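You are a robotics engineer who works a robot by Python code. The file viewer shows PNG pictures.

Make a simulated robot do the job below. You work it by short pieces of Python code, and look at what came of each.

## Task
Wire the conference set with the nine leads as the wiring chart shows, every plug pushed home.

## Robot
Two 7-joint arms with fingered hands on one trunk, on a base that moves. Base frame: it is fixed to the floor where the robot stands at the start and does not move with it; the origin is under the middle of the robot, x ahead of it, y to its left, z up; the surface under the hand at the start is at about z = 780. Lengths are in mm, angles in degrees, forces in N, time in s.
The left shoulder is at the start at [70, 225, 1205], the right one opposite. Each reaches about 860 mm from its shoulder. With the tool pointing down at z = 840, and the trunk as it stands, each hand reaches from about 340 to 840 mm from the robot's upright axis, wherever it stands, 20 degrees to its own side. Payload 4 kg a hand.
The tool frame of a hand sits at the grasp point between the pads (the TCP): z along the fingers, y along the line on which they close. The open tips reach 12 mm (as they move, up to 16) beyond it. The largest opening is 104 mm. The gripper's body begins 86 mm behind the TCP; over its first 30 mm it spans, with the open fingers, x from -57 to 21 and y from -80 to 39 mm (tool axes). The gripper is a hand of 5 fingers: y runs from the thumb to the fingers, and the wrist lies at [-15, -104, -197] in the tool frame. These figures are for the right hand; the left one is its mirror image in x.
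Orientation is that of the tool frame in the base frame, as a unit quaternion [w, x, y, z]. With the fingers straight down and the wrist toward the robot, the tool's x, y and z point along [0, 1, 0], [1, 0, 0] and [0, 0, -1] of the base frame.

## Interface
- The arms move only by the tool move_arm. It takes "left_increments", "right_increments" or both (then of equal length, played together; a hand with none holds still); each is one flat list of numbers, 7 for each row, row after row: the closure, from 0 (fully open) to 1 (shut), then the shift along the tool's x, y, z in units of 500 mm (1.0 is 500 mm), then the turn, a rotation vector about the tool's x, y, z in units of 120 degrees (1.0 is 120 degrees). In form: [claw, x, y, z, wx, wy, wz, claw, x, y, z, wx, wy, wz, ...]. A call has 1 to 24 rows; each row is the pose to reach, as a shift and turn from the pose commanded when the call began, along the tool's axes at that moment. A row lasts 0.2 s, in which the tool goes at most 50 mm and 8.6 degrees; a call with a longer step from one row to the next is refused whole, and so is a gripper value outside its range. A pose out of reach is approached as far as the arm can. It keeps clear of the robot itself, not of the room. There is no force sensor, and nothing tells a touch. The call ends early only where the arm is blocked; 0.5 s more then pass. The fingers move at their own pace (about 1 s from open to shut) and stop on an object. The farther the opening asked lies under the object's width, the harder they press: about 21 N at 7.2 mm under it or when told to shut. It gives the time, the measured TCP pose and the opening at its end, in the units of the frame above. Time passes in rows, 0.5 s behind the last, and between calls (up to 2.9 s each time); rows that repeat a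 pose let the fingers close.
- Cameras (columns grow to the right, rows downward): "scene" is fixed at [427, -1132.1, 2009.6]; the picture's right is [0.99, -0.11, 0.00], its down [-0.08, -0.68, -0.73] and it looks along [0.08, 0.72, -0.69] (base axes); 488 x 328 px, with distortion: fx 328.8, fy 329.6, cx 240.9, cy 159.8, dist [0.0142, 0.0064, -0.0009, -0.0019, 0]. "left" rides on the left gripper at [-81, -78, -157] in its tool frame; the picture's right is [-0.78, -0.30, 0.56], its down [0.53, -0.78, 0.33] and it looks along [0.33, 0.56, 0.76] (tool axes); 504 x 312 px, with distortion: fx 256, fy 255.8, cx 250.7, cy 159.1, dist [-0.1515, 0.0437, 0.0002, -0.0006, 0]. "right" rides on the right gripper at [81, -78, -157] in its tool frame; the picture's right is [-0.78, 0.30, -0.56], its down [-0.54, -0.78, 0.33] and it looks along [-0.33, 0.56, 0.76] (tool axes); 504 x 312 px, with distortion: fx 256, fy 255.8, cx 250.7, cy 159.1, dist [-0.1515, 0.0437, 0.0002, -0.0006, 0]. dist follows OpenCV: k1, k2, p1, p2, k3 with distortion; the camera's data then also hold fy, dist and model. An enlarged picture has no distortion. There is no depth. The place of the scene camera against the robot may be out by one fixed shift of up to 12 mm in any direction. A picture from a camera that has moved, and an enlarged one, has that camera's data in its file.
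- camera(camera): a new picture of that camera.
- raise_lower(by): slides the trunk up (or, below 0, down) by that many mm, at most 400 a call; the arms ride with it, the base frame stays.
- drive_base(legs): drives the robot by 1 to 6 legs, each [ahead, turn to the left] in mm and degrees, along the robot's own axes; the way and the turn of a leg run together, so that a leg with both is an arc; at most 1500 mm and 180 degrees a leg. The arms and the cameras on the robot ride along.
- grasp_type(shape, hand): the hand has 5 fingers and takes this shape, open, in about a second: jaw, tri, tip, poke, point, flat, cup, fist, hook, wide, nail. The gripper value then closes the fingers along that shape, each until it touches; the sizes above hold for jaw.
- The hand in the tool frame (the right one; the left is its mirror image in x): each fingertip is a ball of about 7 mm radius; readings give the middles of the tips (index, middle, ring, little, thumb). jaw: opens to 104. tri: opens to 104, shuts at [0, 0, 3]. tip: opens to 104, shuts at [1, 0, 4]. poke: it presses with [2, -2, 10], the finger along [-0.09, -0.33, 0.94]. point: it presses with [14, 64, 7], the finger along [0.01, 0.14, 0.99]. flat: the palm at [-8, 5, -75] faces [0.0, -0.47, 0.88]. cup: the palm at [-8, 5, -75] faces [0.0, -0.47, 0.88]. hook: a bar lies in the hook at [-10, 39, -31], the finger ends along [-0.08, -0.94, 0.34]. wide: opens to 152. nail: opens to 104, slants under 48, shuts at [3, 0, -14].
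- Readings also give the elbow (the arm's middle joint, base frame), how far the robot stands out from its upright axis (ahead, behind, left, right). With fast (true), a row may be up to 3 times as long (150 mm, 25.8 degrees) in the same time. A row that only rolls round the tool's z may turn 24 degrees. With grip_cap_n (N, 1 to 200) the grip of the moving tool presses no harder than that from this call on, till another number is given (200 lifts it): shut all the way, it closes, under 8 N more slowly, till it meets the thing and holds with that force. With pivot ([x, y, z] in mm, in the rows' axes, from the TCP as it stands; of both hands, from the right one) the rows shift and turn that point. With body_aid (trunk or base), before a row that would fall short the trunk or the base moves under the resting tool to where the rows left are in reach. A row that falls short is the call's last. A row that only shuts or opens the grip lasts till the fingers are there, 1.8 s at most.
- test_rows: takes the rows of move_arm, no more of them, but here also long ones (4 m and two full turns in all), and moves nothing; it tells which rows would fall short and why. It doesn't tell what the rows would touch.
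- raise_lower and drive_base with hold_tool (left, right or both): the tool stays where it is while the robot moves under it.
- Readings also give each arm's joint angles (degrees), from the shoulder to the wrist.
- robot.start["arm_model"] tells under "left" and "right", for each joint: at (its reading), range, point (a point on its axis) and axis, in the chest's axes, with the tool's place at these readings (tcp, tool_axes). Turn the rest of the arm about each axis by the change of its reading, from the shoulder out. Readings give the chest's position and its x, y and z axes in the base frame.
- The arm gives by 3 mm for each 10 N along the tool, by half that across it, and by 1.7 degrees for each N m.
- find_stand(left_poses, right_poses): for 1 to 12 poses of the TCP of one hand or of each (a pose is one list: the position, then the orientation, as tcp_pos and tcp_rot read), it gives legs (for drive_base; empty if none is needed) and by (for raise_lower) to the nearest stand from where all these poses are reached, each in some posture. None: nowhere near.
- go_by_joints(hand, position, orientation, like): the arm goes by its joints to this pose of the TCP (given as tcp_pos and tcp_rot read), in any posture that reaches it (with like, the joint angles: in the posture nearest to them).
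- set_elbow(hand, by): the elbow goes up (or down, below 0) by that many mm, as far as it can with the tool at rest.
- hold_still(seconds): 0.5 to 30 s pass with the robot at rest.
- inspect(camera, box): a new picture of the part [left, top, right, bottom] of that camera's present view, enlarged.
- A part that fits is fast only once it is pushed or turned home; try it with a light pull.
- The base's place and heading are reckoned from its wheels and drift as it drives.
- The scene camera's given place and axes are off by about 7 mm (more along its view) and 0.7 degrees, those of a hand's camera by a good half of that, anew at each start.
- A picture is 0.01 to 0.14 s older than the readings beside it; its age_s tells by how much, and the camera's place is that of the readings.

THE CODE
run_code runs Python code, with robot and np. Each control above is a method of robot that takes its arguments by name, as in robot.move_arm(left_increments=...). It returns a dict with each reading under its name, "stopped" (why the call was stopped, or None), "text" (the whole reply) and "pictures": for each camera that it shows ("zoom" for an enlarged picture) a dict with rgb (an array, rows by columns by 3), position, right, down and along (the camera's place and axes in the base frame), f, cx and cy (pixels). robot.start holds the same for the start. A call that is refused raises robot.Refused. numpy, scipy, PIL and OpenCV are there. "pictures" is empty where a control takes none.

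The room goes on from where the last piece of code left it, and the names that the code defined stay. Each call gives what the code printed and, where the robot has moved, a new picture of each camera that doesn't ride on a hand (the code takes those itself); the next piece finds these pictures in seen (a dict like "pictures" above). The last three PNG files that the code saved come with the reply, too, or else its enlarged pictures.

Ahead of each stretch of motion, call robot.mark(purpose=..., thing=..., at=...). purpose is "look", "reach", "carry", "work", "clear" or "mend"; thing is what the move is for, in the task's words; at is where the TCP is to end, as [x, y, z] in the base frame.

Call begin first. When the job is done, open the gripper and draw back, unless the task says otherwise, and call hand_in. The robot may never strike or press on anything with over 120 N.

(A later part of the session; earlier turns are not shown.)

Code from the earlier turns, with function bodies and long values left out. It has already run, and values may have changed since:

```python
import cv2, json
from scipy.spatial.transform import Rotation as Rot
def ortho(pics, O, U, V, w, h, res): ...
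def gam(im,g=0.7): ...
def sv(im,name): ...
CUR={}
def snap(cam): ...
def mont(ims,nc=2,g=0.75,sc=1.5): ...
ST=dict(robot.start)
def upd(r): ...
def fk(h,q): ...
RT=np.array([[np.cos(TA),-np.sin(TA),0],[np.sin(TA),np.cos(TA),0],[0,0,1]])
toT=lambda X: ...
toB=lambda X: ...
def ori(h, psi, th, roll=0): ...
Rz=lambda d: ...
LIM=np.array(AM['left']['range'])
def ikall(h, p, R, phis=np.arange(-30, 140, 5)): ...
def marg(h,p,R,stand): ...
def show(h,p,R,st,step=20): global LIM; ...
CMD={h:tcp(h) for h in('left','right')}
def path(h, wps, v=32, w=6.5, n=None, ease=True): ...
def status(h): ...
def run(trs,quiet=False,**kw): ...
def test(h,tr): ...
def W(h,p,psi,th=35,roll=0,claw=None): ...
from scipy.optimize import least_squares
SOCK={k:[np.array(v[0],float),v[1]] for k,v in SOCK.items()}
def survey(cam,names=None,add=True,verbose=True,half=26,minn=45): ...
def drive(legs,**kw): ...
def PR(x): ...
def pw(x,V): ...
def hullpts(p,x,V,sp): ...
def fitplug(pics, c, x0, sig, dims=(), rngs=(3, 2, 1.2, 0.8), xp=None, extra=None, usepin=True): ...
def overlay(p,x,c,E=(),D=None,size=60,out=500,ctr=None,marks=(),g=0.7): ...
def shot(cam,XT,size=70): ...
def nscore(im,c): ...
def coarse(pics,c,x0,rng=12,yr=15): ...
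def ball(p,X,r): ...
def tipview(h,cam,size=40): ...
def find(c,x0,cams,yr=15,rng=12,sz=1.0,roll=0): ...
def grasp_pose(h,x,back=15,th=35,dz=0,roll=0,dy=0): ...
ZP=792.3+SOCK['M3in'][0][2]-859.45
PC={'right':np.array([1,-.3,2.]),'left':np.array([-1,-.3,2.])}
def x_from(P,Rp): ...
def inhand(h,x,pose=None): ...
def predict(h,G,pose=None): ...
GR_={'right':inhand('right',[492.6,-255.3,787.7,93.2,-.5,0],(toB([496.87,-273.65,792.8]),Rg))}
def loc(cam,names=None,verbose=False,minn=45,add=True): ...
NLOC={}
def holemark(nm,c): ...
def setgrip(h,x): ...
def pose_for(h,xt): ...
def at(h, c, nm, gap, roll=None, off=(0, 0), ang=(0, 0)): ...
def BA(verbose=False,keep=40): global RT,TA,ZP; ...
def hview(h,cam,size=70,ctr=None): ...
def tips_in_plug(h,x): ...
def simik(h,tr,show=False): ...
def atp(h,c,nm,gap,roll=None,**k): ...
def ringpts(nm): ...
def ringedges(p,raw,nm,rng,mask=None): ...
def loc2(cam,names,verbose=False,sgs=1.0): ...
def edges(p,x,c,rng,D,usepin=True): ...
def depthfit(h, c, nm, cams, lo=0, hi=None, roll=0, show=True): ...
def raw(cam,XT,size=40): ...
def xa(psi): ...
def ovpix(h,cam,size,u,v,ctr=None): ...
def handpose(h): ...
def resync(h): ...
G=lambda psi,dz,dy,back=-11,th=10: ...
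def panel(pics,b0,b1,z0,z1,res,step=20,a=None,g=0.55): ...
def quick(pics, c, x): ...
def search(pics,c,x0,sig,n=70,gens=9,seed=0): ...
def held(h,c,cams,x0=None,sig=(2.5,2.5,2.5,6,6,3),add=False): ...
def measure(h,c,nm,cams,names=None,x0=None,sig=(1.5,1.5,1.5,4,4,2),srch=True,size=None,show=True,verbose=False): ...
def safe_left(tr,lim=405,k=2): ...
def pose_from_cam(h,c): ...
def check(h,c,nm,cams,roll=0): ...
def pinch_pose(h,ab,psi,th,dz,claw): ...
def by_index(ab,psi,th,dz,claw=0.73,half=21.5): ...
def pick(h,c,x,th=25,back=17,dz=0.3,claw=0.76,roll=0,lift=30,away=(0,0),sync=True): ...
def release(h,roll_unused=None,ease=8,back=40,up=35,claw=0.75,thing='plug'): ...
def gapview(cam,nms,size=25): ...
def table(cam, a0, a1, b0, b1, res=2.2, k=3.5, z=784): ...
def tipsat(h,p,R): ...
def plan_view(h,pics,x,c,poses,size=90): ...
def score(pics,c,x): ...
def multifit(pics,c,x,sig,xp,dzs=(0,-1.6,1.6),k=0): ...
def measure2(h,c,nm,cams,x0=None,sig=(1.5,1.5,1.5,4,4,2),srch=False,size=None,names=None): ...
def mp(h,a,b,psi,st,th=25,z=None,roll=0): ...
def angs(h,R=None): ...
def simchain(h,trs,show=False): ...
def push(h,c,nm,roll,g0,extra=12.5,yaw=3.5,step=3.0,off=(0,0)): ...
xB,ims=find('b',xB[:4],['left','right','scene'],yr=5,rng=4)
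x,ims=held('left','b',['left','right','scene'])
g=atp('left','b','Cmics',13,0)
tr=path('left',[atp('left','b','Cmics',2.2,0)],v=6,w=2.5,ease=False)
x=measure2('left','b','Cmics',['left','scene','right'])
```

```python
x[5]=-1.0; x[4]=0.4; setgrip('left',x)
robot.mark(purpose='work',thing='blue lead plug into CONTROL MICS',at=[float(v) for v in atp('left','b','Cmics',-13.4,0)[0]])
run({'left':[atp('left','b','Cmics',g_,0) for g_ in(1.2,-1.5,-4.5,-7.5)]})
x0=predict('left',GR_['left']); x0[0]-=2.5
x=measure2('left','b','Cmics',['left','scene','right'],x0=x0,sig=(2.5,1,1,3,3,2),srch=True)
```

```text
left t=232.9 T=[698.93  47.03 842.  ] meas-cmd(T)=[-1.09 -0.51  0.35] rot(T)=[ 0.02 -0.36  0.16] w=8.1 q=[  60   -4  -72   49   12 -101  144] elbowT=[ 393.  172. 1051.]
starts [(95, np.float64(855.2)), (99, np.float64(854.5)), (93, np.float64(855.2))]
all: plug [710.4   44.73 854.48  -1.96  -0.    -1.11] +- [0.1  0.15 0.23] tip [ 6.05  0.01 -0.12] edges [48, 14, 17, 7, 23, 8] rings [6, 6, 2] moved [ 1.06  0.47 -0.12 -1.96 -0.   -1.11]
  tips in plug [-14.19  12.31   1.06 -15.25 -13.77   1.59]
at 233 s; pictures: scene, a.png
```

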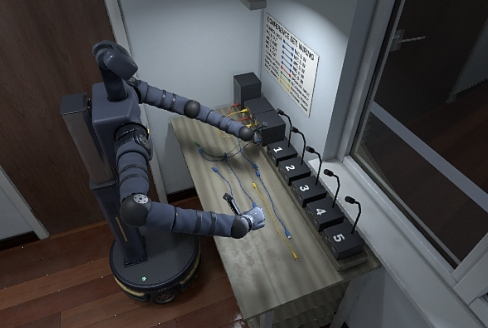

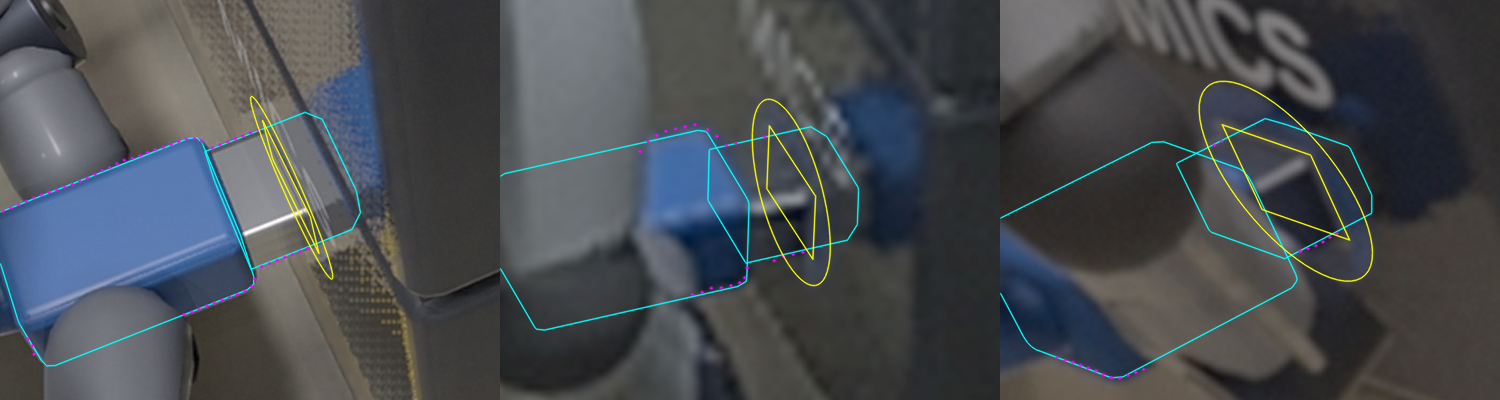

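```python
r=test('left',[atp('left','b','Cmics',g_,0,ang=(a_,0)) for g_,a_ in((-13,1),(-20,3),(-26,4.5))])
if 'every row' in r['text']:
    push('left','b','Cmics',0,-7.5,yaw=4.5)
    loc2('left',['Cmics','M1in','M1out','Rin']); snap('scene'); sv(mont([raw(k,SOCK['Cmics'][0]-[12,0,0],60) for k in('left','scene')],2,1,1.2),'c.png')
```

```text
every row is in reach
left fingertips at the last pose, as now bent (base frame): [[680.0, 227.0, 855.0], [655.0, 205.0, 890.0], [639.0, 198.0, 890.0], [627.0, 194.0, 889.0], [686.0, 203.0, 856.0]]
left t=234.6 T=[711.67  46.02 840.6 ] meas-cmd(T)=[-6.54 -0.58 -1.05] rot(T)=[ 0.25  0.23 -0.05] w=8.9 q=[ 66 -10 -79  34  21 -96 147] elbowT=[ 396.  138. 1076.]
at 235 s; pictures: scene, c.png
```

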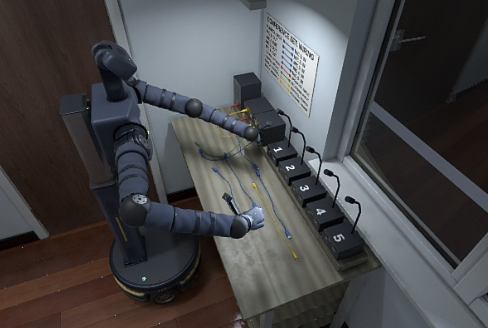

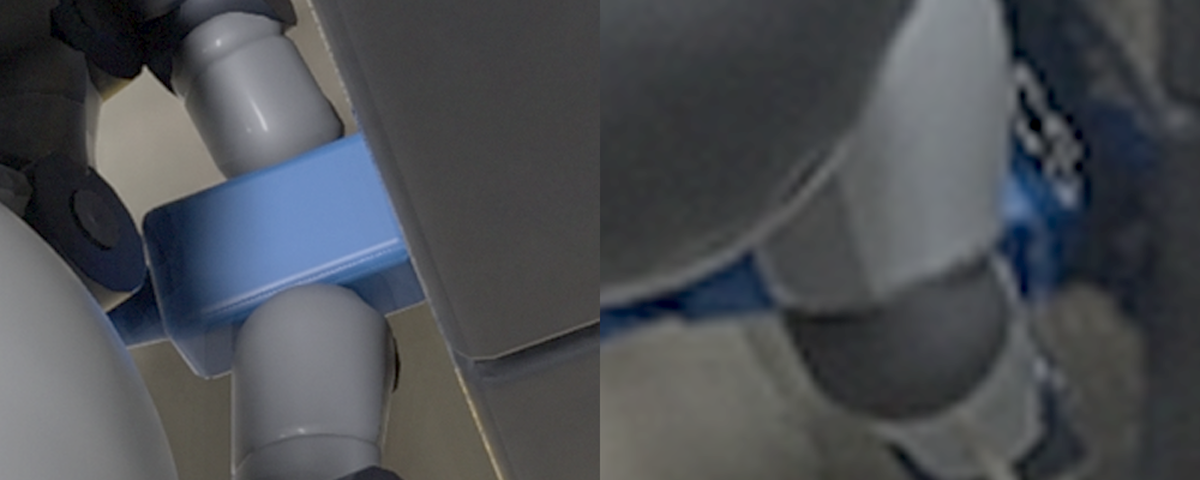

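```python
release('left',ease=8,back=44,up=30,thing='blue plug in CONTROL MICS')
x=check('left','b','Cmics',['left','scene','right']); gapview('left',['Cmics','Crec'])
for cam in['right','scene']: loc(cam,add=False)
sv(table('scene',330,720,-260,420,k=6),'c.png')
```

```text
left t=237.6 T=[665.92  44.44 872.5 ] meas-cmd(T)=[-0.28 -0.46  0.9 ] rot(T)=[ 0.36 -0.01 -0.15] w=25.8 q=[  67    0  -83   60   28 -110  155] elbowT=[ 409.  191. 1080.]
Cmics gap face-panel 0.86 +- 0.08 lat [-0.43  0.92] ang [-0.49  0.77  0.74] [67, 0, 53, 0, 55, 0]
at 238 s; pictures: scene, a.png, b.png, c.png
```

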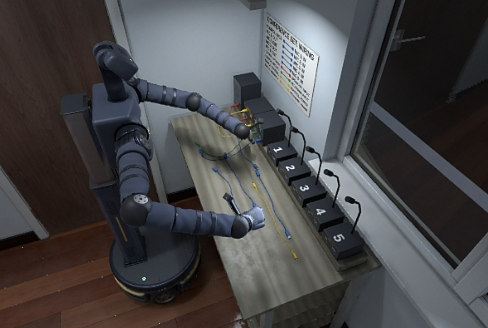

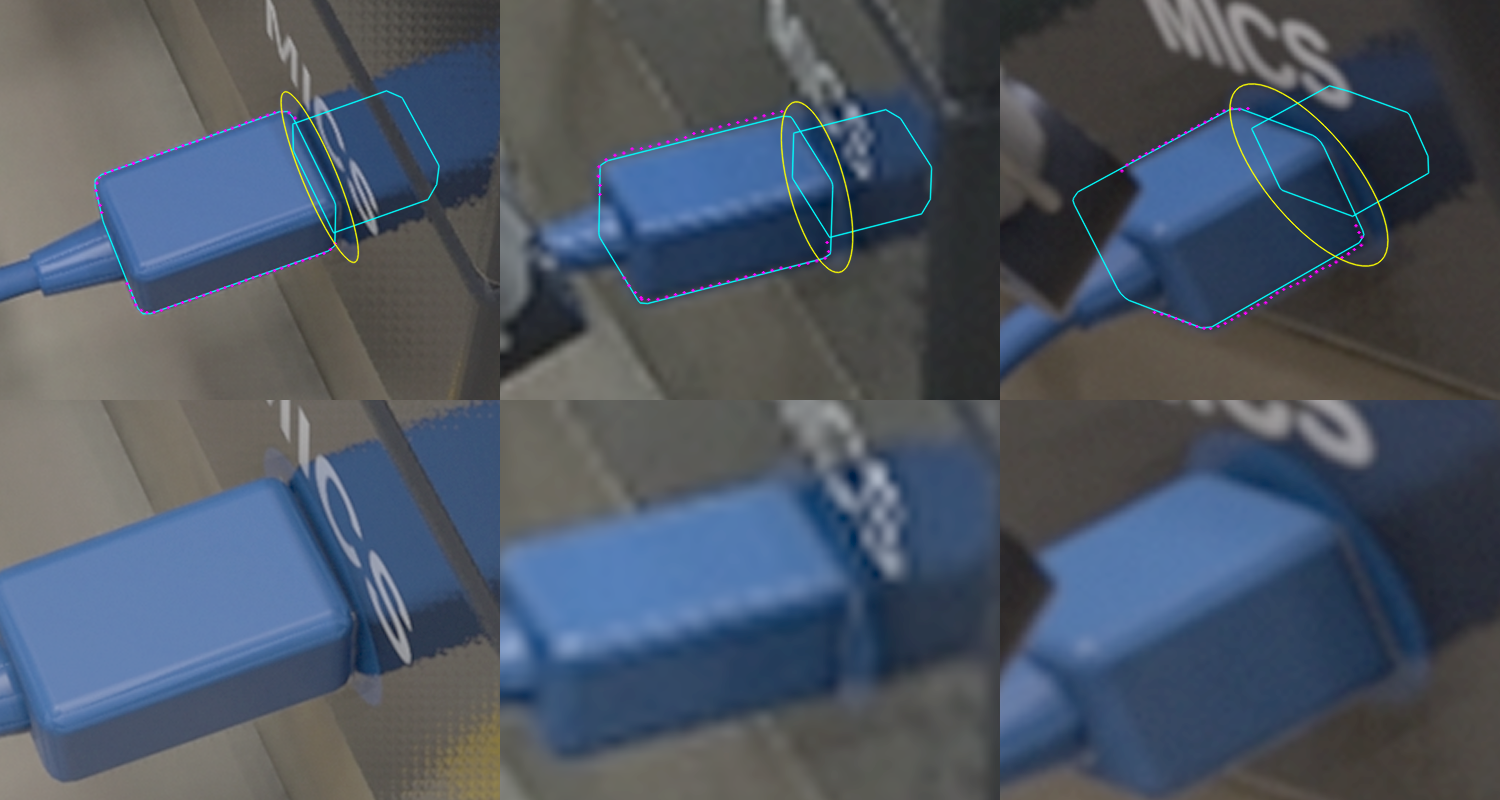

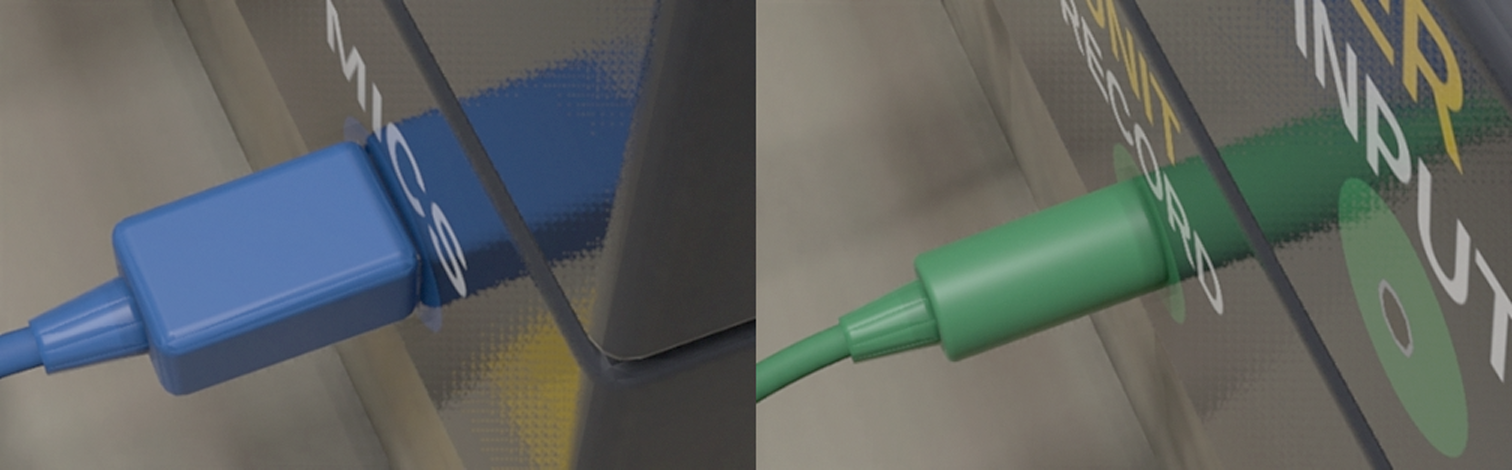

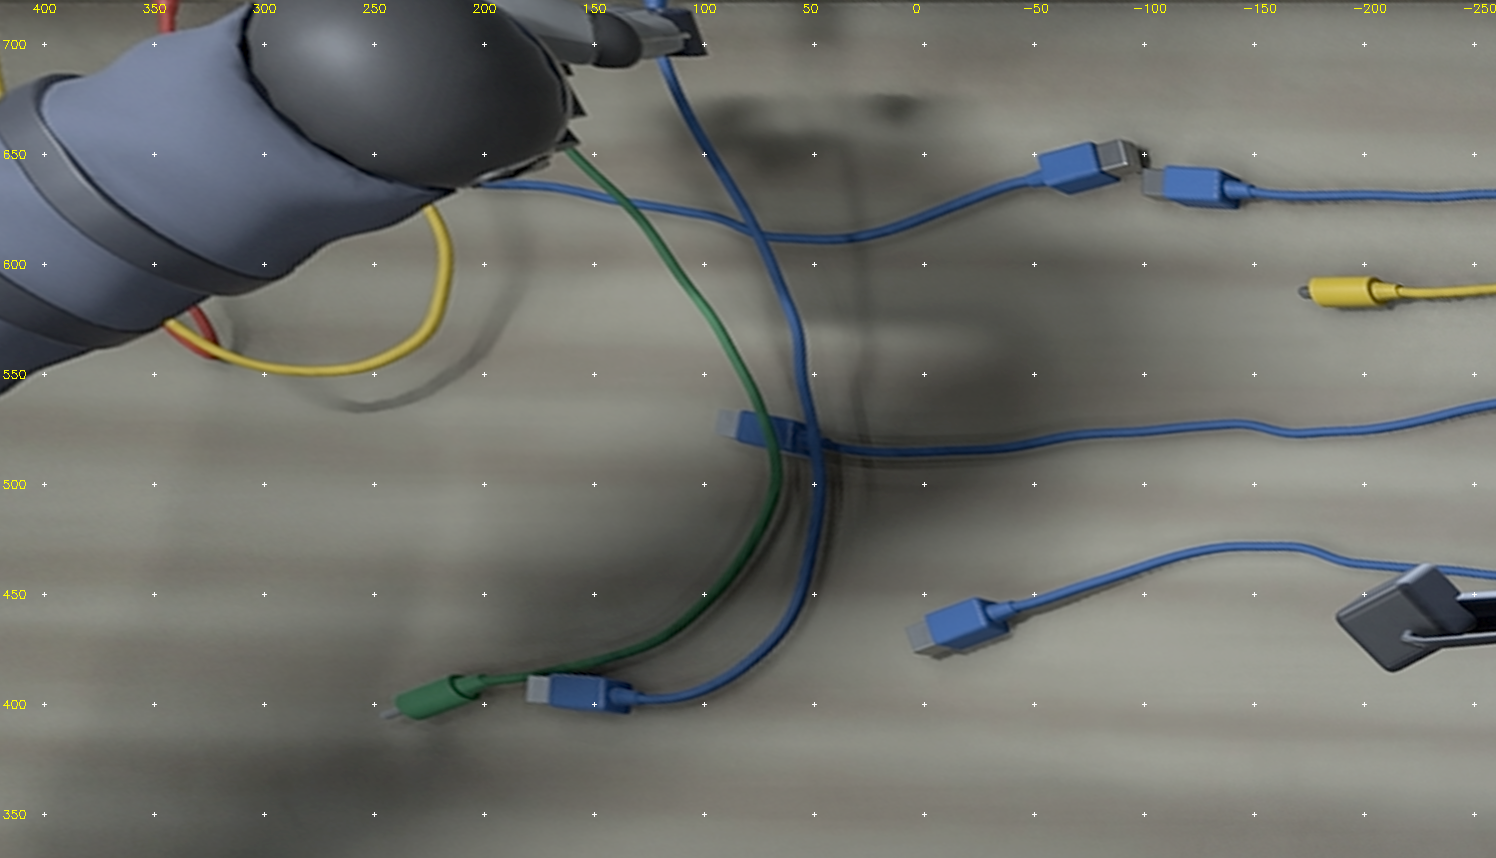

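```python
x1,_=depthfit('left','g','Crec',['left'],0,3,show=False); x2,_=depthfit('left','b','Cmics',['left'],0,3,show=False); x3,_=depthfit('left','y','Cpw',['left'],0,3,show=False)
loc2('left',['Cmics','M1in','M1out','Rin','Rpw','Crec','Sr'])
def flat(cam,nm,dz,w=34,h=22,res=24,a0=-30):
    S=SOCK[nm][0]; p=shot(cam,S-[8,0,0],25)
    im=gam(ortho([p],toB([S[0]+a0,S[1]+h/2,S[2]+dz]),toB([1,0,0]),toB([0,-1,0]),w,h,res),0.7).copy()
    for a in(0,-25,-26): cv2.line(im,(int((a-a0)*res),0),(int((a-a0)*res),40),(255,255,0),1); cv2.line(im,(int((a-a0)*res),int(h*res)-40),(int((a-a0)*res),int(h*res)),(255,255,0),1)
    return im
sv(mont([flat('left','Cmics',6.0),flat('left','Crec',6.0)],2,1,0.92),'a.png'); print(toT(CUR['left']['position']))
```

```text
Crec gap face-panel 0.47 +- 0.15 lat [-0.03  0.35] ang [ 0.49 -0.33 -0.  ] [60, 0]
Cmics gap face-panel 0.74 +- 0.11 lat [-0.08  0.15] ang [-0.1  -0.11 -0.76] [66, 0]
Cpw gap face-panel 0.63 +- 0.14 lat [-0.19  0.31] ang [ 0.88 -0.44 -0.  ] [65, 0]
[ 675.51  -43.18 1044.8 ]
at 238 s; pictures: a.png
```

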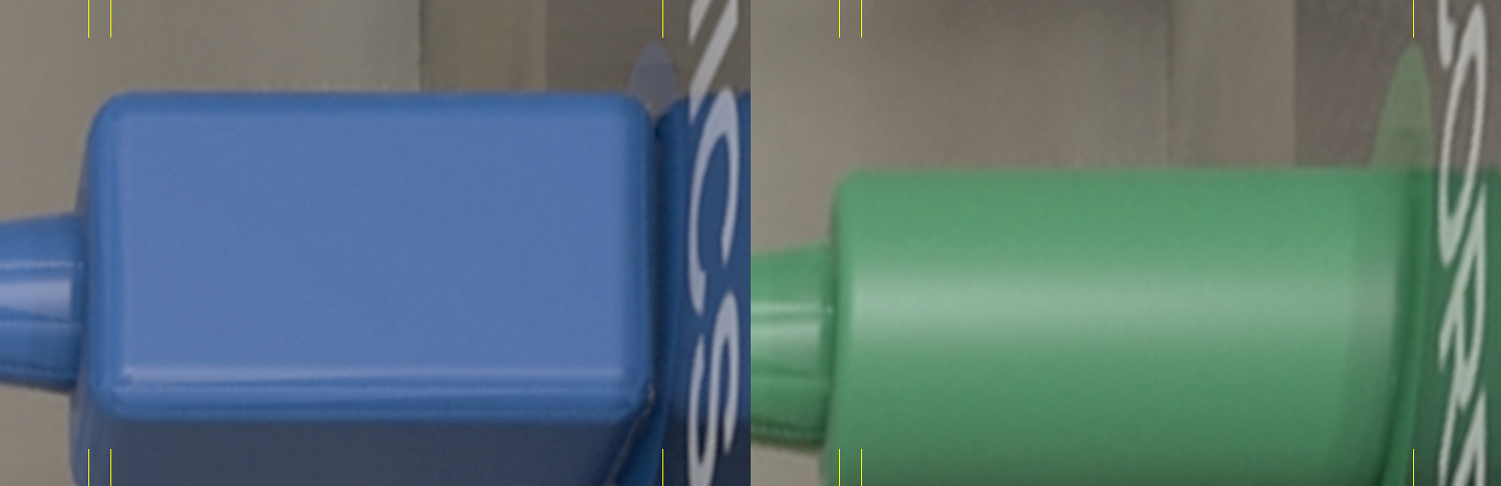

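```python
st=(28,3,8,1205)
for ro in(15,25,35):
    R=ori('right',0,25,ro); p=np.array([712,114,916.5])-R@PC['right']; print('Rpw roll',ro,marg('right',p,R,st),marg('right',p,ori('right',-4,25,ro),st),marg('right',p,R,(28,3,12,1205)))
R=ori('right',0,25,30); show('right',np.array([700,114,916.5])-R@PC['right'],R,st,15)
print('pick'); R=ori('right',88,25,0); show('right',[587,-195,860],R,st,15)
print('left park')
for pp,an in(([560,270,1120],(-20,50,-25)),([560,250,1150],(-30,60,-20)),([520,300,1120],(-20,50,-35)),([600,290,1130],(-10,45,-30))):
    print(pp,an); show('left',pp,ori('left',*an),st,15)
```

```text
Rpw roll 15 5 None 14
Rpw roll 25 14 12 17
Rpw roll 35 16 15 19
    15 [ 55 -16 -29  52  -5 -97 142] [ 379  -73 1038]
    30 [ 58 -11 -42  52   9 -97 149] [ 397  -96 1050]
    45 [ 63  -7 -55  52  23 -95 155] [ 414 -115 1069]
    60 [ 69  -4 -68  52  37 -91 161] [ 429 -128 1094]
    75 [ 75  -2 -81  52  50 -87 166] [ 440 -136 1123]
    90 [ 81  -2 -94  52  63 -81 170] [ 447 -136 1154]
    105 [  88   -3 -108   52   76  -75  172] [ 448 -130 1185]
    120 [  93   -5 -121   52   90  -68  173] [ 445 -117 1214]
pick
    0 [ 11   4  20 110  26 -86   5] [ 212 -229  886]
    15 [  8  16  12 110  33 -80  16] [ 202 -293  893]
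    30 [  6  27   3 110  39 -72  26] [ 199 -354  916]
    45 [  6  39  -6 110  43 -64  37] [ 204 -409  952]
    60 [ 10  51 -18 110  46 -55  47] [ 218 -453  999]
    75 [ 19  62 -35 110  47 -46  58] [ 238 -483 1053]
    90 [ 41  70 -64 110  45 -37  72] [ 263 -497 1112]
    105 [  77   71 -107  110   38  -29   89] [ 293 -495 1170]
    120 [ 103   64 -140  110   23  -22  115] [ 324 -476 1225]
left park
[560, 270, 1120] (-20, 50, -25)
    45 [  51   37  -27  124   38 -108  131] [ 257  457 1051]
    60 [ 61  48 -42 124  47 -99 142] [ 240  498 1107]
    75 [ 78  56 -63 124  54 -88 150] [ 224  524 1171]
    90 [101  59 -90 124  59 -77 158] [ 210  531 1240]
    105 [ 124   56 -117  124   64  -65  165] [ 198  520 1310]
    120 [ 141   48 -138  124   66  -52  171] [ 190  491 1374]
[560, 250, 1150] (-30, 60, -20)
    15 [  41   13   -7  129   17 -112  103] [280 339 975]
    30 [  44   26  -15  129   27 -106  116] [ 265  405 1003]
    45 [ 49  38 -26 129  36 -99 128] [ 248  461 1046]
    60 [ 59  49 -40 129  42 -90 139] [ 231  503 1103]
    75 [ 76  58 -61 129  47 -80 149] [ 214  529 1169]
    90 [101  61 -90 129  51 -70 158] [ 198  536 1240]
    105 [ 126   58 -119  129   52  -59  168] [ 186  525 1310]
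    120 [ 143   49 -140  129   52  -48  178] [ 177  496 1376]
[520, 300, 1120] (-20, 50, -35)
    45 [  45   46  -17  127   54 -105  135] [ 209  491 1053]
    60 [ 53  58 -31 127  61 -93 143] [ 183  529 1109]
    75 [ 73  68 -56 127  67 -81 149] [ 161  551 1174]
    90 [109  71 -97 127  71 -68 154] [ 143  555 1244]
    105 [ 141   65 -134  127   75  -55  158] [ 131  541 1314]
[600, 290, 1130] (-10, 45, -30)
    45 [  60   35  -31  111   40 -111  135] [ 287  447 1079]
    60 [  69   44  -46  111   51 -101  144] [ 269  485 1130]
    75 [ 84  51 -66 111  60 -91 152] [ 252  508 1190]
    90 [103  53 -90 111  67 -80 157] [ 237  515 1253]
    105 [ 122   51 -114  111   74  -68  162] [ 223  504 1317]
    120 [ 137   44 -134  111   80  -55  165] [ 213  477 1376]
at 238 s; pictures: none, as the robot has not moved
```

```python
CAMT={'left':np.array([-81,-78,-157.]),'right':np.array([81,-78,-157.])}
def bodyT(h,q,st):
    a,b,hd,zc=st; C=Rz(hd); o=np.array([a,b,zc]); pf,Rf,pts,axs=fk(h,q); s=1 if h=='right' else -1
    hp=np.array([[0,0,0],[0,60,-30],[0,-55,-20],[-55*s,50,-70],[20*s,60,-90],CAMT[h],[-15*s,-104,-197]])
    return C@pf+o,C@Rf,C@pts[3]+o,C@pts[5]+o,(pf+hp@Rf.T)@C.T+o,C@pts[1]+o
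def seg(a,b,n=6): return a+np.outer(np.linspace(0,1,n),b-a)
def armpts(h,q,st):
    p,R,E,Wr,H,S=bodyT(h,q,st); return np.vstack([seg(S,E)[2:],seg(E,Wr)[1:],seg(Wr,p)[1:],H])
def ikT(h,p,R,st,phi):
    a,b,hd,zc=st; C=Rz(hd); o=np.array([a,b,zc])
    s=[q for ph,q,E in ikall(h,C.T@(np.array(p,float)-o),C.T@R,np.array([phi])) if q[5]<0 and abs(q[1])<90]; return s[0] if s else None
R=ori('right',0,25,30); qa=ikT('right',np.array([712,114,916.5])-R@PC['right'],R,st,45)
qb=ikT('right',[405,222,800],ori('right',108,22,0),st,45); qc=ikT('right',[500,150,900],ori('right',60,25,15),st,45); print(qa,qb,qc)
RA=np.vstack([armpts('right',q,st) for q in(qa,qb,qc) if q is not None])
q0=np.array(ST['left_joint angles'],float)
def cost(q):
    p,R,E,Wr,H,S=bodyT('left',q,st); A=armpts('left',q,st); d=np.linalg.norm(A[:,None]-RA[None],axis=2).min()
    m=np.minimum(q-LIM[:,0],LIM[:,1]-q); pos=lambda v:np.maximum(v,0)
    return np.r_[(q-q0)/60,pos(E[1]-375)/5,pos(Wr[1]-400)/5,pos(H[:,1]-440)/5,pos(H[:,0]-650)/5,pos(1010-H[:,2])/5,pos(190-d)/5,pos(18-m)/3]
for s_ in range(4):
    f=least_squares(cost,q0+np.random.RandomState(s_).randn(7)*25*(s_>0)); p,R,E,Wr,H,S=bodyT('left',f.x,st)
    print(round(f.cost,2),f.x.round(),p.round(),angs('left',RT@R),'E',E.round(),'W',Wr.round(),np.linalg.norm(armpts('left',f.x,st)[:,None]-RA[None],axis=2).min().round())
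    if s_==0: qpark=f.x.copy()
```

```text
[ 64.83  -7.96 -53.99  47.03  23.46 -92.39 153.46] [ 36.69   6.96 -79.19 100.55   6.33 -70.71  84.  ] [  45.92    6.24  -64.82  104.32   16.99 -103.24  117.96]
0.3 [ 98.  -5. -68.  87.  26. -97. 154.] [ 640.  -79. 1310.] [-33.8  71.   -7.1] E [ 392.  233. 1258.] W [ 427.  -53. 1373.] 190.0
0.3 [ 98.  -5. -68.  87.  26. -97. 154.] [ 640.  -79. 1310.] [-33.8  71.   -7.1] E [ 392.  233. 1258.] W [ 427.  -53. 1373.] 190.0
1.86 [  -9.   -5. -100.  126.   67.  -73.  153.] [-151. -180. 1114.] [ -87.9   29.3 -133.4] E [ 19. 179. 883.] W [  36.  -63. 1077.] 190.0
0.3 [ 98.  -5. -68.  87.  26. -97. 154.] [ 640.  -79. 1310.] [-33.8  71.   -7.1] E [ 392.  233. 1258.] W [ 427.  -53. 1373.] 190.0
at 238 s; pictures: none, as the robot has not moved
```

```python
def parksearch(h,RA,st,q0,dmin=170,extra=None,n=5):
    out=[]
    def cost(q):
        p,R,E,Wr,H,S=bodyT(h,q,st); A=armpts(h,q,st); d=np.linalg.norm(A[:,None]-RA[None],axis=2).min()
        m=np.minimum(q-LIM[:,0],LIM[:,1]-q); pos=lambda v:np.maximum(v,0)
        return np.r_[(q-q0)/60,pos(E[1]-380)/5,pos(Wr[1]-410)/5,pos(H[:,1]-445)/5,pos(H[:,0]-660)/5,pos(980-H[:,2])/5,pos(dmin-d)/5,pos(15-m)/3,extra(p,R,E,Wr,H) if extra else []]
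    for s_ in range(n):
        f=least_squares(cost,q0+np.random.RandomState(s_).randn(7)*25*(s_>0)); p,R,E,Wr,H,S=bodyT(h,f.x,st); out.append((f.cost,f.x,p,R))
        print(round(f.cost,2),f.x.round(),p.round(),angs(h,RT@R),'E',E.round(),'W',Wr.round(),np.linalg.norm(armpts(h,f.x,st)[:,None]-RA[None],axis=2).min().round())
    return out
ex=lambda p,R,E,Wr,H:np.maximum(230-H[:,1],0)/10
o1=parksearch('left',armpts('right',qa,st),st,q0,extra=ex); print()
o2=parksearch('left',RA,st,q0,extra=ex)
```

```text
0.87 [  43.   22.  -30.  100.    2. -100.  154.] [ 660.  336. 1013.] [ 16.1  56.2 -33.3] E [270. 380. 989.] W [ 504.  256. 1152.] 170.0
0.51 [ 117.   22.  -67.   65.   13. -100.  157.] [ 660.  389. 1557.] [ 16.2  94.6 -17.3] E [ 322.  380. 1356.] W [ 503.  230. 1559.] 445.0
10.42 [ 109.   22. -142.  100.   44. -101.   80.] [ 558.  417. 1001.] [-73.  -63.7  14.6] E [ 346.  387. 1292.] W [ 486.  218. 1072.] 165.0
0.51 [ 117.   22.  -67.   65.   13. -100.  157.] [ 660.  389. 1557.] [ 16.2  94.6 -17.3] E [ 322.  380. 1356.] W [ 503.  230. 1559.] 445.0
10.51 [ 109.   22. -142.  100.   54. -101.   85.] [530. 419. 981.] [-63.5 -58.2  12.1] E [ 346.  388. 1292.] W [ 488.  219. 1073.] 165.0

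1.16 [ 125.   22. -129.   79.   70. -100.  157.] [ 650.  402. 1187.] [22.1 38.8 12.3] E [ 312.  380. 1372.] W [ 575.  229. 1306.] 226.0
0.51 [ 117.   22.  -67.   65.   13. -100.  157.] [ 660.  389. 1557.] [ 16.2  94.6 -17.3] E [ 322.  380. 1356.] W [ 503.  230. 1559.] 339.0
91.79 [ 156.   26. -144.  144. -168. -116.  163.] [  70.  206. 1243.] [ 30.9 -72.4  28.6] E [ 185.  387. 1473.] W [ 293.  191. 1258.] 220.0
0.51 [ 117.   22.  -67.   65.   13. -100.  157.] [ 660.  389. 1557.] [ 16.2  94.6 -17.3] E [ 322.  380. 1356.] W [ 503.  230. 1559.] 339.0
5.25 [  54.   22.  -46.   62. -104. -100.   21.] [ 564.  445. 1219.] [ -97.9 -141.5   56.6] E [ 308.  381. 1034.] W [ 609.  303. 1052.] 169.0
at 238 s; pictures: none, as the robot has not moved
```

```python
st0=(28,3,-2.5,1207); st=(26,5,12,1207)
def jpath(h,q0,q1,st,n=6):
    for k in np.linspace(0,1,n):
        q=q0+(q1-q0)*k; p,R,E,Wr,H,S=bodyT(h,q,st); print(p.round(),angs(h,RT@R),'E',E.round(),'W',Wr.round(),'H a<%.0f b %.0f..%.0f z>%.0f'%(H[:,0].max(),H[:,1].min(),H[:,1].max(),H[:,2].min()))
qp=np.array([93,6,-72,84,25,-98,148.]); jpath('left',q0,qp,st0); jpath('left',qp,qp,st,1)
R=ori('right',0,25,17); qa=ikT('right',np.array([712,114,916.5])-R@PC['right'],R,st,45); R=ori('right',0,25,25); qd=ikT('right',np.array([712,48,916.5])-R@PC['right'],R,st,45)
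qb=ikT('right',[405,222,800],ori('right',108,22,0),st,45); qc=ikT('right',[500,150,900],ori('right',60,25,15),st,45); print(qa,qd,qb,qc)
for q in(qa,qd,qb,qc): print(np.linalg.norm(armpts('left',qp,st)[:,None]-armpts('right',q,st)[None],axis=2).min().round(),end=' ')
print(); qr=np.array(ST['right_joint angles'],float); qh=ikT('right',[410,205,880],ori('right',108,22,0),st,40); print(qh); jpath('right',qr,qh,st,9)
```

```text
[666.  44. 873.] [ 1.  24.6  2.9] E [ 411.  192. 1079.] W [ 572.  -70. 1041.] H a<676 b -70..103 z>873
[695.  20. 938.] [-4.2 30.9 -1.3] E [ 422.  199. 1108.] W [ 573.  -72. 1102.] H a<695 b -72..84 z>938
[ 714.   -4. 1009.] [-10.2  37.9  -4.3] E [ 430.  205. 1138.] W [ 567.  -73. 1163.] H a<714 b -72..68 z>1009
[ 724.  -27. 1084.] [-16.7  45.5  -5.7] E [ 436.  212. 1169.] W [ 553.  -71. 1222.] H a<724 b -74..52 z>1084
[ 721.  -48. 1162.] [-23.6  53.3  -5.6] E [ 438.  219. 1200.] W [ 531.  -67. 1278.] H a<724 b -91..37 z>1155
[ 708.  -67. 1241.] [-30.3  61.1  -3.7] E [ 437.  226. 1231.] W [ 502.  -61. 1329.] H a<716 b -105..23 z>1223
[ 701.  108. 1241.] [-15.8  61.1  -3.7] E [ 366.  323. 1231.] W [ 501.   61. 1329.] H a<701 b 60..188 z>1223
[ 65.89  -9.47 -53.71  41.07  14.62 -99.08 150.42] [  58.64    6.33  -50.48   64.77   20.61 -101.73  151.25] [ 35.26  10.84 -77.13 103.35   5.03 -71.71  85.38] [  44.24   10.54  -62.54  107.72   16.58 -104.53  119.01]
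125.0 156.0 268.0 194.0 
[ 35.39  10.37 -67.41 114.35   9.83 -84.28  77.54]
[ 539. -375.  975.] [113.6  33.2  -0.1] E [ 204. -523. 1248.] W [ 492. -528. 1131.] H a<619 b -528..-367 z>975
[ 498. -309.  897.] [121.9  38.7  12.2] E [ 232. -518. 1190.] W [ 509. -462. 1061.] H a<589 b -461..-291 z>897
[ 459. -246.  838.] [129.8  40.9  22.4] E [ 259. -501. 1134.] W [ 516. -381. 1007.] H a<556 b -381..-220 z>835
[ 430. -183.  795.] [134.8  38.9  30. ] E [ 284. -472. 1083.] W [ 512. -293.  972.] H a<529 b -292..-147 z>785
[ 413. -118.  766.] [135.1  32.4  33.8] E [ 306. -432. 1037.] W [ 497. -201.  956.] H a<513 b -201..-71 z>754
[407. -46. 755.] [130.5  23.4  32.4] E [ 323. -382. 1000.] W [ 472. -112.  959.] H a<507 b -112..5 z>746
[409.  35. 767.] [123.8  16.4  25.2] E [ 336. -326.  971.] W [435. -32. 979.] H a<506 b -31..82 z>767
[413. 122. 807.] [116.6  15.2  13.3] E [ 342. -264.  952.] W [ 390.   37. 1013.] H a<499 b 37..154 z>807
[410. 205. 880.] [108.  22.   0.] E [ 342. -200.  944.] W [ 338.   89. 1057.] H a<481 b 89..213 z>880
at 238 s; pictures: none, as the robot has not moved
```

```python
trL=path('left',[W('left',[648,40,960],-12,36,-8,.76),W('left',[645,20,1150],-22,58,-12,.76),W('left',[630,10,1340],-25,74,-14,.76)]); o=simik('left',trL); print(len(trL))
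qp=o[-1,:7]; jpath('left',qp,qp,st,1)
for q in(qa,qd,qb,qc): print(np.linalg.norm(armpts('left',qp,st)[:,None]-armpts('right',q,st)[None],axis=2).min().round(),end=' ')
print(); qh=ikT('right',[450,-20,975],ori('right',105,30,0),st,45); print(qh); jpath('right',qr,qh,st,7)
```

```text
left q min [  68.    3.  -86.   65.   29. -111.  158.] max [ 101.   20.  -66.  108.   34. -107.  165.] elbow b max 306 z min 1086 end [ 101.   18.  -66.  104.   33. -111.  165.  421.  292. 1278.]
18
[ 608.  164. 1341.] [-10.5  74.  -14. ] E [ 336.  385. 1278.] W [ 401.  109. 1405.] H a<608 b 109..246 z>1296
221.0 252.0 315.0 218.0 
[ 15.05  40.64 -20.51 141.21  42.79 -81.6   59.86]
[ 539. -375.  975.] [113.6  33.2  -0.1] E [ 204. -523. 1248.] W [ 492. -528. 1131.] H a<619 b -528..-367 z>975
[ 493. -281.  930.] [125.8  39.    9.6] E [ 229. -519. 1198.] W [ 508. -437. 1090.] H a<586 b -437..-260 z>930
[ 451. -210.  905.] [134.5  39.8  16.3] E [ 248. -508. 1147.] W [ 505. -350. 1070.] H a<550 b -350..-178 z>905
[ 426. -151.  893.] [136.7  35.9  19.4] E [ 262. -488. 1097.] W [ 486. -274. 1070.] H a<526 b -274..-115 z>893
[420. -99. 898.] [131.6  29.6  17.6] E [ 270. -461. 1049.] W [ 456. -215. 1086.] H a<518 b -215..-64 z>898
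[430. -53. 924.] [120.7  25.9  10.3] E [ 271. -427. 1005.] W [ 419. -175. 1111.] H a<519 b -175..-31 z>924
[450. -20. 975.] [105.  30.   0.] E [ 267. -388.  966.] W [ 378. -155. 1138.] H a<520 b -155..-19 z>975
at 238 s; pictures: none, as the robot has not moved
```

```python
trL=path('left',[W('left',[648,35,960],-18,36,-8,.76),W('left',[642,10,1150],-32,58,-12,.76),W('left',[625,-15,1330],-38,72,-14,.76)],v=42,w=7.5); o=simik('left',trL); print(len(trL))
robot.mark(purpose='clear',thing='left hand, out of the way of the right arm',at=[float(v) for v in trL[-1][0]])
safe_left(trL,k=1)
qp=np.array(ST['left_joint angles'],float); jpath('left',qp,qp,st,1)
qh=ikT('right',[460,50,945],ori('right',105,26,0),st,42); print(qh); jpath('right',qr,qh,st,7)
```

```text
left q min [  68.    3.  -87.   65.   30. -109.  157.] max [  98.   25.  -63.  111.   38. -100.  161.] elbow b max 330 z min 1085 end [  98.   21.  -63.  107.   38. -101.  157.  421.  309. 1260.]
15
left q min [  68.    3.  -87.   65.   30. -109.  157.] max [  98.   25.  -63.  111.   38. -100.  161.] elbow b max 330 z min 1085 end [  98.   21.  -63.  107.   38. -101.  157.  421.  309. 1260.]
left t=241.1 T=[ 624.23  -17.   1329.8 ] meas-cmd(T)=[-0.77 -2.   -0.2 ] rot(T)=[ 0.26 -0.23  0.09] w=25.8 q=[  93   18  -57  107   32 -104  152] elbowT=[ 430.  294. 1236.]
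[ 608.  137. 1331.] [-23.5  72.  -13.6] E [ 341.  388. 1237.] W [ 396.  130. 1401.] H a<608 b 97..232 z>1289
[ 25.71  31.1  -39.58 133.54  28.39 -84.86  65.04]
[ 539. -375.  975.] [113.6  33.2  -0.1] E [ 204. -523. 1248.] W [ 492. -528. 1131.] H a<619 b -528..-367 z>975
[ 489. -285.  912.] [126.   38.9  11.9] E [ 232. -518. 1189.] W [ 509. -437. 1074.] H a<582 b -437..-263 z>912
[ 447. -212.  871.] [134.9  39.1  20.5] E [ 258. -501. 1132.] W [ 509. -342. 1042.] H a<546 b -341..-180 z>871
[ 425. -146.  849.] [136.8  33.4  24.7] E [ 279. -472. 1077.] W [ 493. -251. 1035.] H a<526 b -250..-103 z>847
[425. -79. 849.] [130.8  24.9  22.3] E [ 295. -432. 1028.] W [ 465. -173. 1048.] H a<523 b -172..-35 z>849
[440. -10. 879.] [119.9  20.4  12.8] E [ 306. -383.  986.] W [ 427. -112. 1077.] H a<529 b -112..19 z>879
[460.  50. 945.] [105.  26.   0.] E [ 310. -328.  953.] W [ 385.  -74. 1116.] H a<529 b -73..53 z>945
at 241 s; pictures: scene
```

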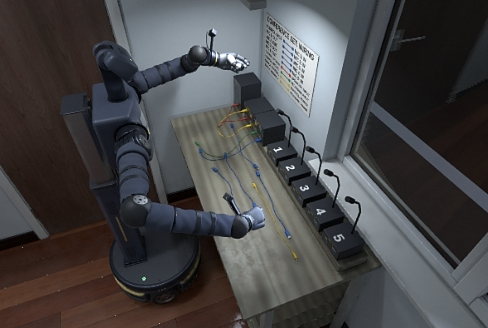

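```python
robot.mark(purpose='reach',thing='green lead, second plug',at=[float(v) for v in toB([405,222,775])])
drive([[0,14.5]])
def quat(R): x_,y_,z_,w_=Rot.from_matrix(R).as_quat(); return [float(w_),float(x_),float(y_),float(z_)]
def byjoints(h,p,R,like):
    r=upd(robot.go_by_joints(hand=h,position=[float(v) for v in p],orientation=quat(R),like=[float(v) for v in like])); CMD[h]=(np.array(p),np.array(R)); print(r['stopped']); status(h); return r
p,R,_=W('right',[460,50,945],105,26,0)
byjoints('right',p,R,qh)
survey('left',verbose=False); survey('right',verbose=False); BA()
for cam in['right','scene','left']: loc(cam,add=False)
print(NLOC,toT(ST['chest position']),np.degrees(np.arctan2(*toT(ST['chest axes'][0])[1::-1])))
xG,ims=find('g',[398,237,ZP,108],['right','scene','left'],yr=15,rng=10); sv(mont(ims,3,1,1),'a.png'); sv(np.hstack([CUR['right']['rgb'],CUR['left']['rgb']]),'b.png')
```

```text
None [26.0, 10.2, 26.3] [617.0, 270.0, 379.0, 684.0]
left t=242.5 T=[ 609.89  133.02 1328.9 ] meas-cmd(T)=[0. 0. 0.] rot(T)=[0. 0. 0.] w=25.8 q=[  93   18  -57  107   32 -104  152] elbowT=[ 340.  385. 1236.]
right t=242.5 T=[ 542.42 -379.06  972.7 ] meas-cmd(T)=[0. 0. 0.] rot(T)=[0. 0. 0.] w=24.9 q=[ 28  99 -51  89 153 -51 -38] elbowT=[ 205. -524. 1247.]
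None
right t=246.0 T=[460.06  50.41 944.8 ] meas-cmd(T)=[ 0.06  0.41 -0.2 ] rot(T)=[ 0.   -0.34  0.17] w=24.9 q=[ 35  38 -50 134  30 -80  75] elbowT=[ 344. -355.  991.]
chi2 374.3 TA 14.19 stands [-0.67 -0.86  0.22 -0.57 -1.35 -0.03 -0.74 -0.73  0.08 -0.65 -0.89  0.15] Cmics [716.95  43.1  854.44] len 559.3 worst rms 0.69
left [-0.26 -1.84 -6.78 -0.08 -0.07 -0.12] +- [0.3  0.33 0.7  0.04 0.04 0.05]
right [-1.78  3.63  3.99 -0.23 -0.31 -0.31] +- [0.39 0.38 0.72 0.05 0.04 0.05]
scene [10.23  9.74 -3.51  0.2  -0.3   0.32] +- [3.49 2.73 2.45 0.09 0.11 0.12]
{'right': 5, 'left': 4, 'scene': 19} [  27.85    2.03 1207.3 ] 11.878066447620668
plug [397.32 226.02 788.49 109.8   -0.96   0.  ] +- [0.07 0.27 0.41 0.32 0.86 0.01] [77, 17, 45, 12]
at 246 s; pictures: scene, a.png, b.png
```

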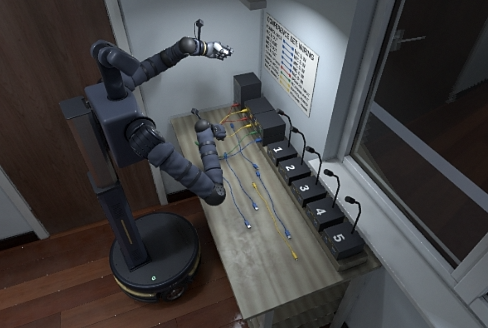

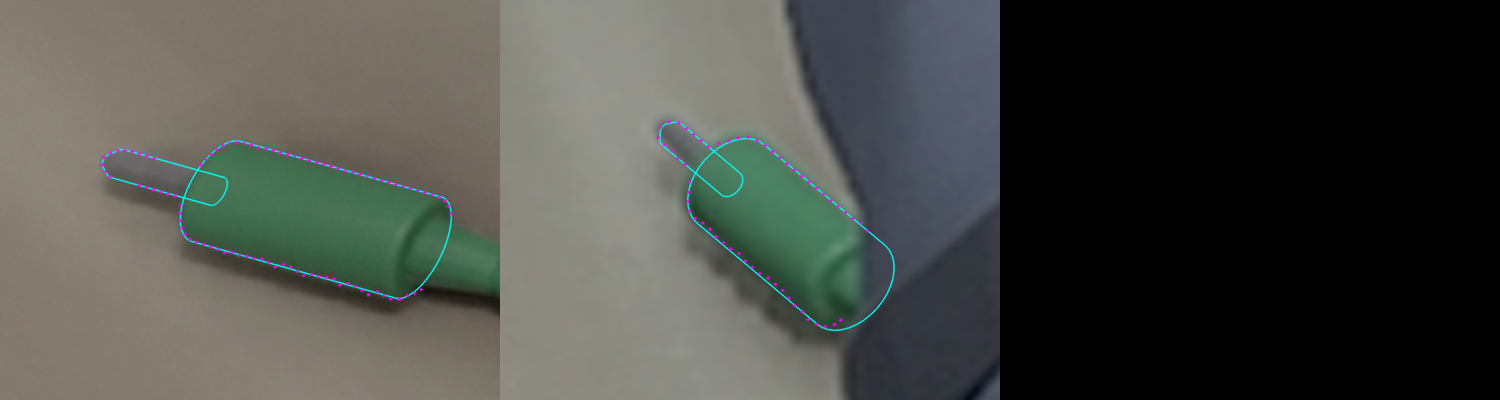

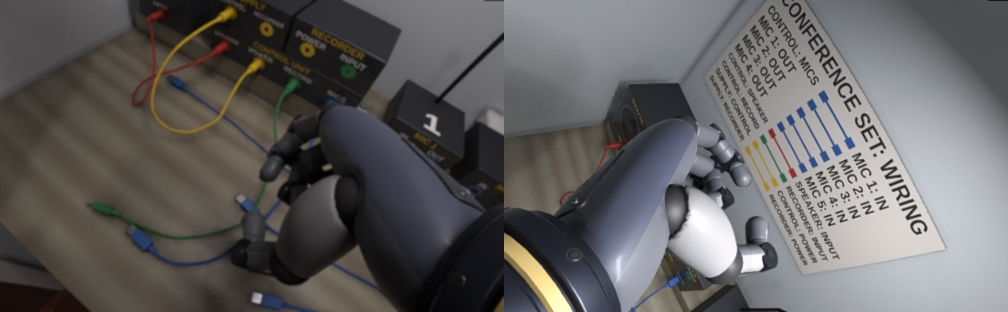

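```python
xG[4]=0; pg,Rg=grasp_pose('right',xG,16.5,21)
tr=path('right',[(pg+toB([10,-30,75]),Rg,.76),(pg+[0,0,26],Rg,.76)]); o=simik('right',tr)
run({'right':tr})
for cam in['right','scene']: loc(cam,add=False)
print(NLOC,ST['right_fingertips'])
xG,ims=find('g',xG[:4],['right','scene'],yr=5,rng=4); sv(mont(ims,3,1,1),'a.png'); sv(table('right',330,480,110,280,res=5,k=2.5),'b.png')
```

```text
right q min [ 30.  10. -73. 104.   4. -83.  75.] max [ 35.  36. -52. 133.  29. -72.  78.] elbow b max -208 z min 927 end [  30.   10.  -73.  104.    4.  -72.   78.  318. -208.  927.]
right t=248.5 T=[401.48 212.95 798.8 ] meas-cmd(T)=[-0.04 -0.82 -0.7 ] rot(T)=[-0.04  0.06 -0.03] w=24.9 q=[ 30  10 -72 105   4 -73  78] elbowT=[ 320. -207.  926.]
{'right': 0, 'left': 4, 'scene': 18} [[2.8, 20.2, -14.5], [-9.2, -3.6, -47.1], [-25.1, -7.2, -56.5], [-36.8, -8.0, -62.1], [2.1, -20.1, -14.7]]
plug [396.41 227.24 788.3  109.55   0.15  -0.  ] +- [0.33 0.16 0.77 0.73 1.48 0.01] [56, 22, 10, 3]
at 248 s; pictures: scene, a.png, b.png
```

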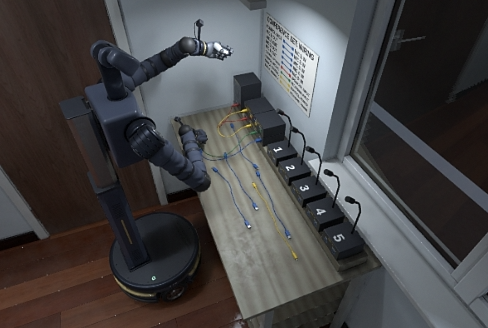

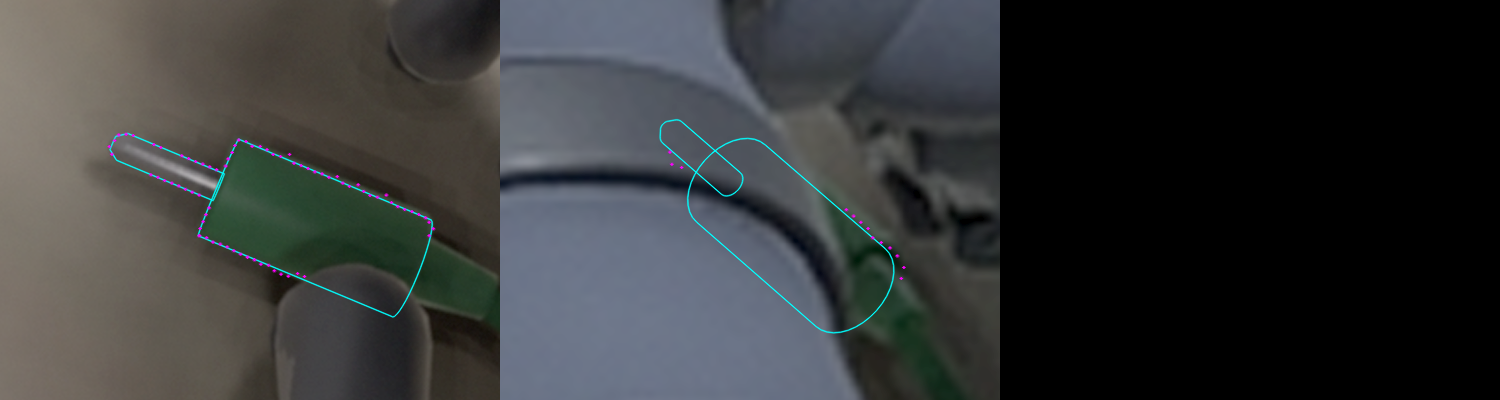

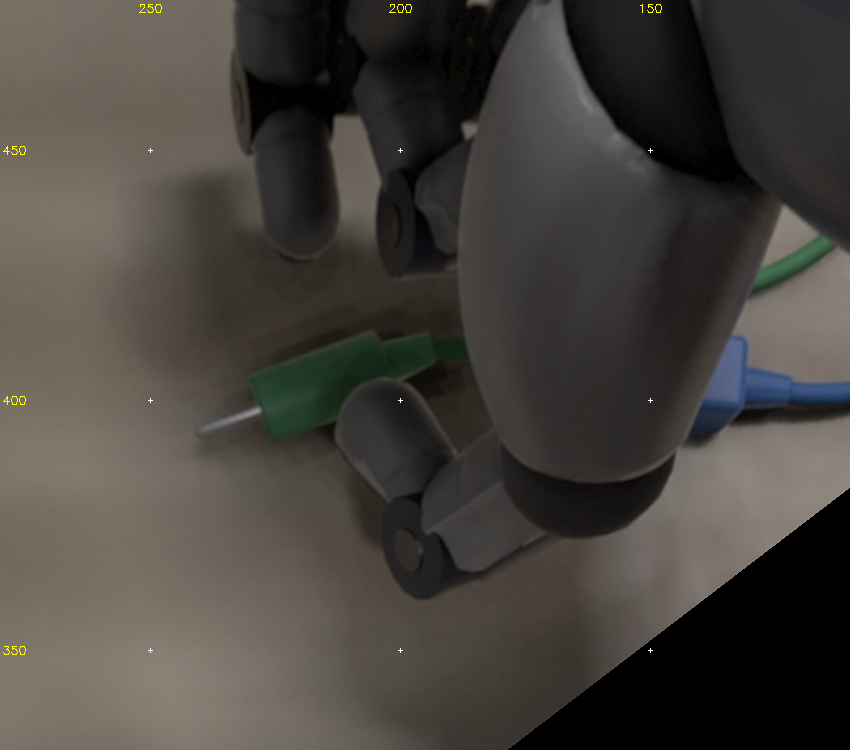

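```python
xG[4]=0
pick('right','g',xG,th=21,back=16.5,dz=0.6,lift=34,away=(6,0))
x,ims=held('right','g',['right']); sv(mont(ims,3,1,1),'a.png'); setgrip('right',x)
g=atp('right','g','Rin',14,22); print(angs('right',g[1]))
tr=path('right',[W('right',[470,190,895],88,22,5),W('right',[570,120,925],50,24,16),W('right',[645,60,915],12,23,22),g]); o=simik('right',tr,True)
```

```text
right q min [ 29.  10. -73. 101.   2. -71.  79.] max [ 30.  10. -73. 103.   3. -68.  79.] elbow b max -207 z min 922 end [  29.   10.  -73.  101.    2.  -68.   79.  310. -208.  922.]
right t=251.2 T=[400.03 214.56 774.9 ] meas-cmd(T)=[-0.53 -0.41  0.8 ] rot(T)=[ 0.01  0.04 -0.15] w=7.3 q=[ 29  10 -73 101   1 -69  79] elbowT=[ 308. -207.  924.]
[4.1, 9.3, -13.0] [3.0, -12.5, -15.2]
right t=252.4 T=[405.95 215.53 809.7 ] meas-cmd(T)=[-0.61  0.57  1.6 ] rot(T)=[-0.06  0.13 -0.18] w=5.4 q=[ 32  10 -72 105   5 -74  78] elbowT=[ 320. -200.  929.]
plug [398.87 226.57 821.36 108.14   0.88   0.  ] +- [0.55 0.1  1.06 0.9  1.78 0.01] [52, 25] moved [-3.54 -0.67 -0.44 -1.41  0.88  0.  ]
tips in plug [-13.29 -12.64   2.13 -15.08   9.22   3.19]
[ 1.5 20.7 22. ]
[414. 213. 820.] [ 32  10 -70 106   5 -76  79] [ 325. -202.  931.] [ 341.  101. 1000.]
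[428. 208. 844.] [ 33   9 -68 107   6 -82  81] [ 331. -195.  935.] [ 350.  102. 1025.]
[446. 201. 872.] [ 35   7 -64 109   7 -89  83] [ 339. -185.  941.] [ 361.  103. 1055.]
[464. 193. 891.] [ 36   6 -61 108   7 -94  86] [ 344. -176.  946.] [ 374.  105. 1076.]
[481. 185. 900.] [ 37   5 -58 108   7 -97  88] [ 347. -171.  949.] [ 387.  104. 1087.]
[498. 174. 908.] [  37    4  -55  107    7 -100   91] [ 348. -168.  950.] [ 401.  101. 1096.]
[515. 163. 914.] [  38    4  -52  106    6 -102   94] [ 350. -166.  952.] [ 415.   97. 1103.]
[531. 151. 919.] [  38    4  -50  105    6 -104   97] [ 352. -165.  954.] [ 430.   92. 1110.]
[546. 139. 923.] [  39    3  -47  103    6 -106  100] [ 355. -164.  957.] [ 445.   88. 1116.]
[561. 127. 925.] [  39    3  -45  101    6 -108  104] [ 358. -162.  959.] [ 460.   84. 1119.]
[575. 116. 925.] [  40    3  -43   99    5 -110  107] [ 361. -161.  962.] [ 474.   81. 1121.]
[587. 105. 924.] [  40    3  -42   98    4 -111  111] [ 363. -160.  964.] [ 485.   78. 1122.]
[599.  94. 923.] [  41    2  -40   96    3 -112  115] [ 364. -158.  965.] [ 496.   76. 1121.]
[610.  84. 922.] [  41    2  -39   94    2 -113  119] [ 365. -155.  967.] [ 508.   74. 1121.]
[622.  74. 919.] [  41    1  -37   91    1 -114  123] [ 367. -151.  970.] [ 522.   72. 1120.]
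[635.  65. 917.] [  42    0  -35   88   -1 -114  127] [ 369. -145.  973.] [ 538.   71. 1118.]
[652.  57. 913.] [  44   -1  -33   82   -2 -114  130] [ 374. -136.  980.] [ 559.   73. 1116.]
[668.  51. 907.] [  46   -3  -31   77   -4 -113  132] [ 379. -128.  988.] [ 580.   75. 1111.]
[676.  48. 903.] [  47   -4  -30   73   -4 -112  133] [ 381. -122.  993.] [ 591.   76. 1109.]
right q min [  32.   -4.  -70.   73.   -4. -114.   79.] max [ 47.  10. -30. 109.   7. -76. 133.] elbow b max -122 z min 931 end [  47.   -4.  -30.   73.   -4. -112.  133.  381. -122.  993.]
at 252 s; pictures: scene, a.png
```

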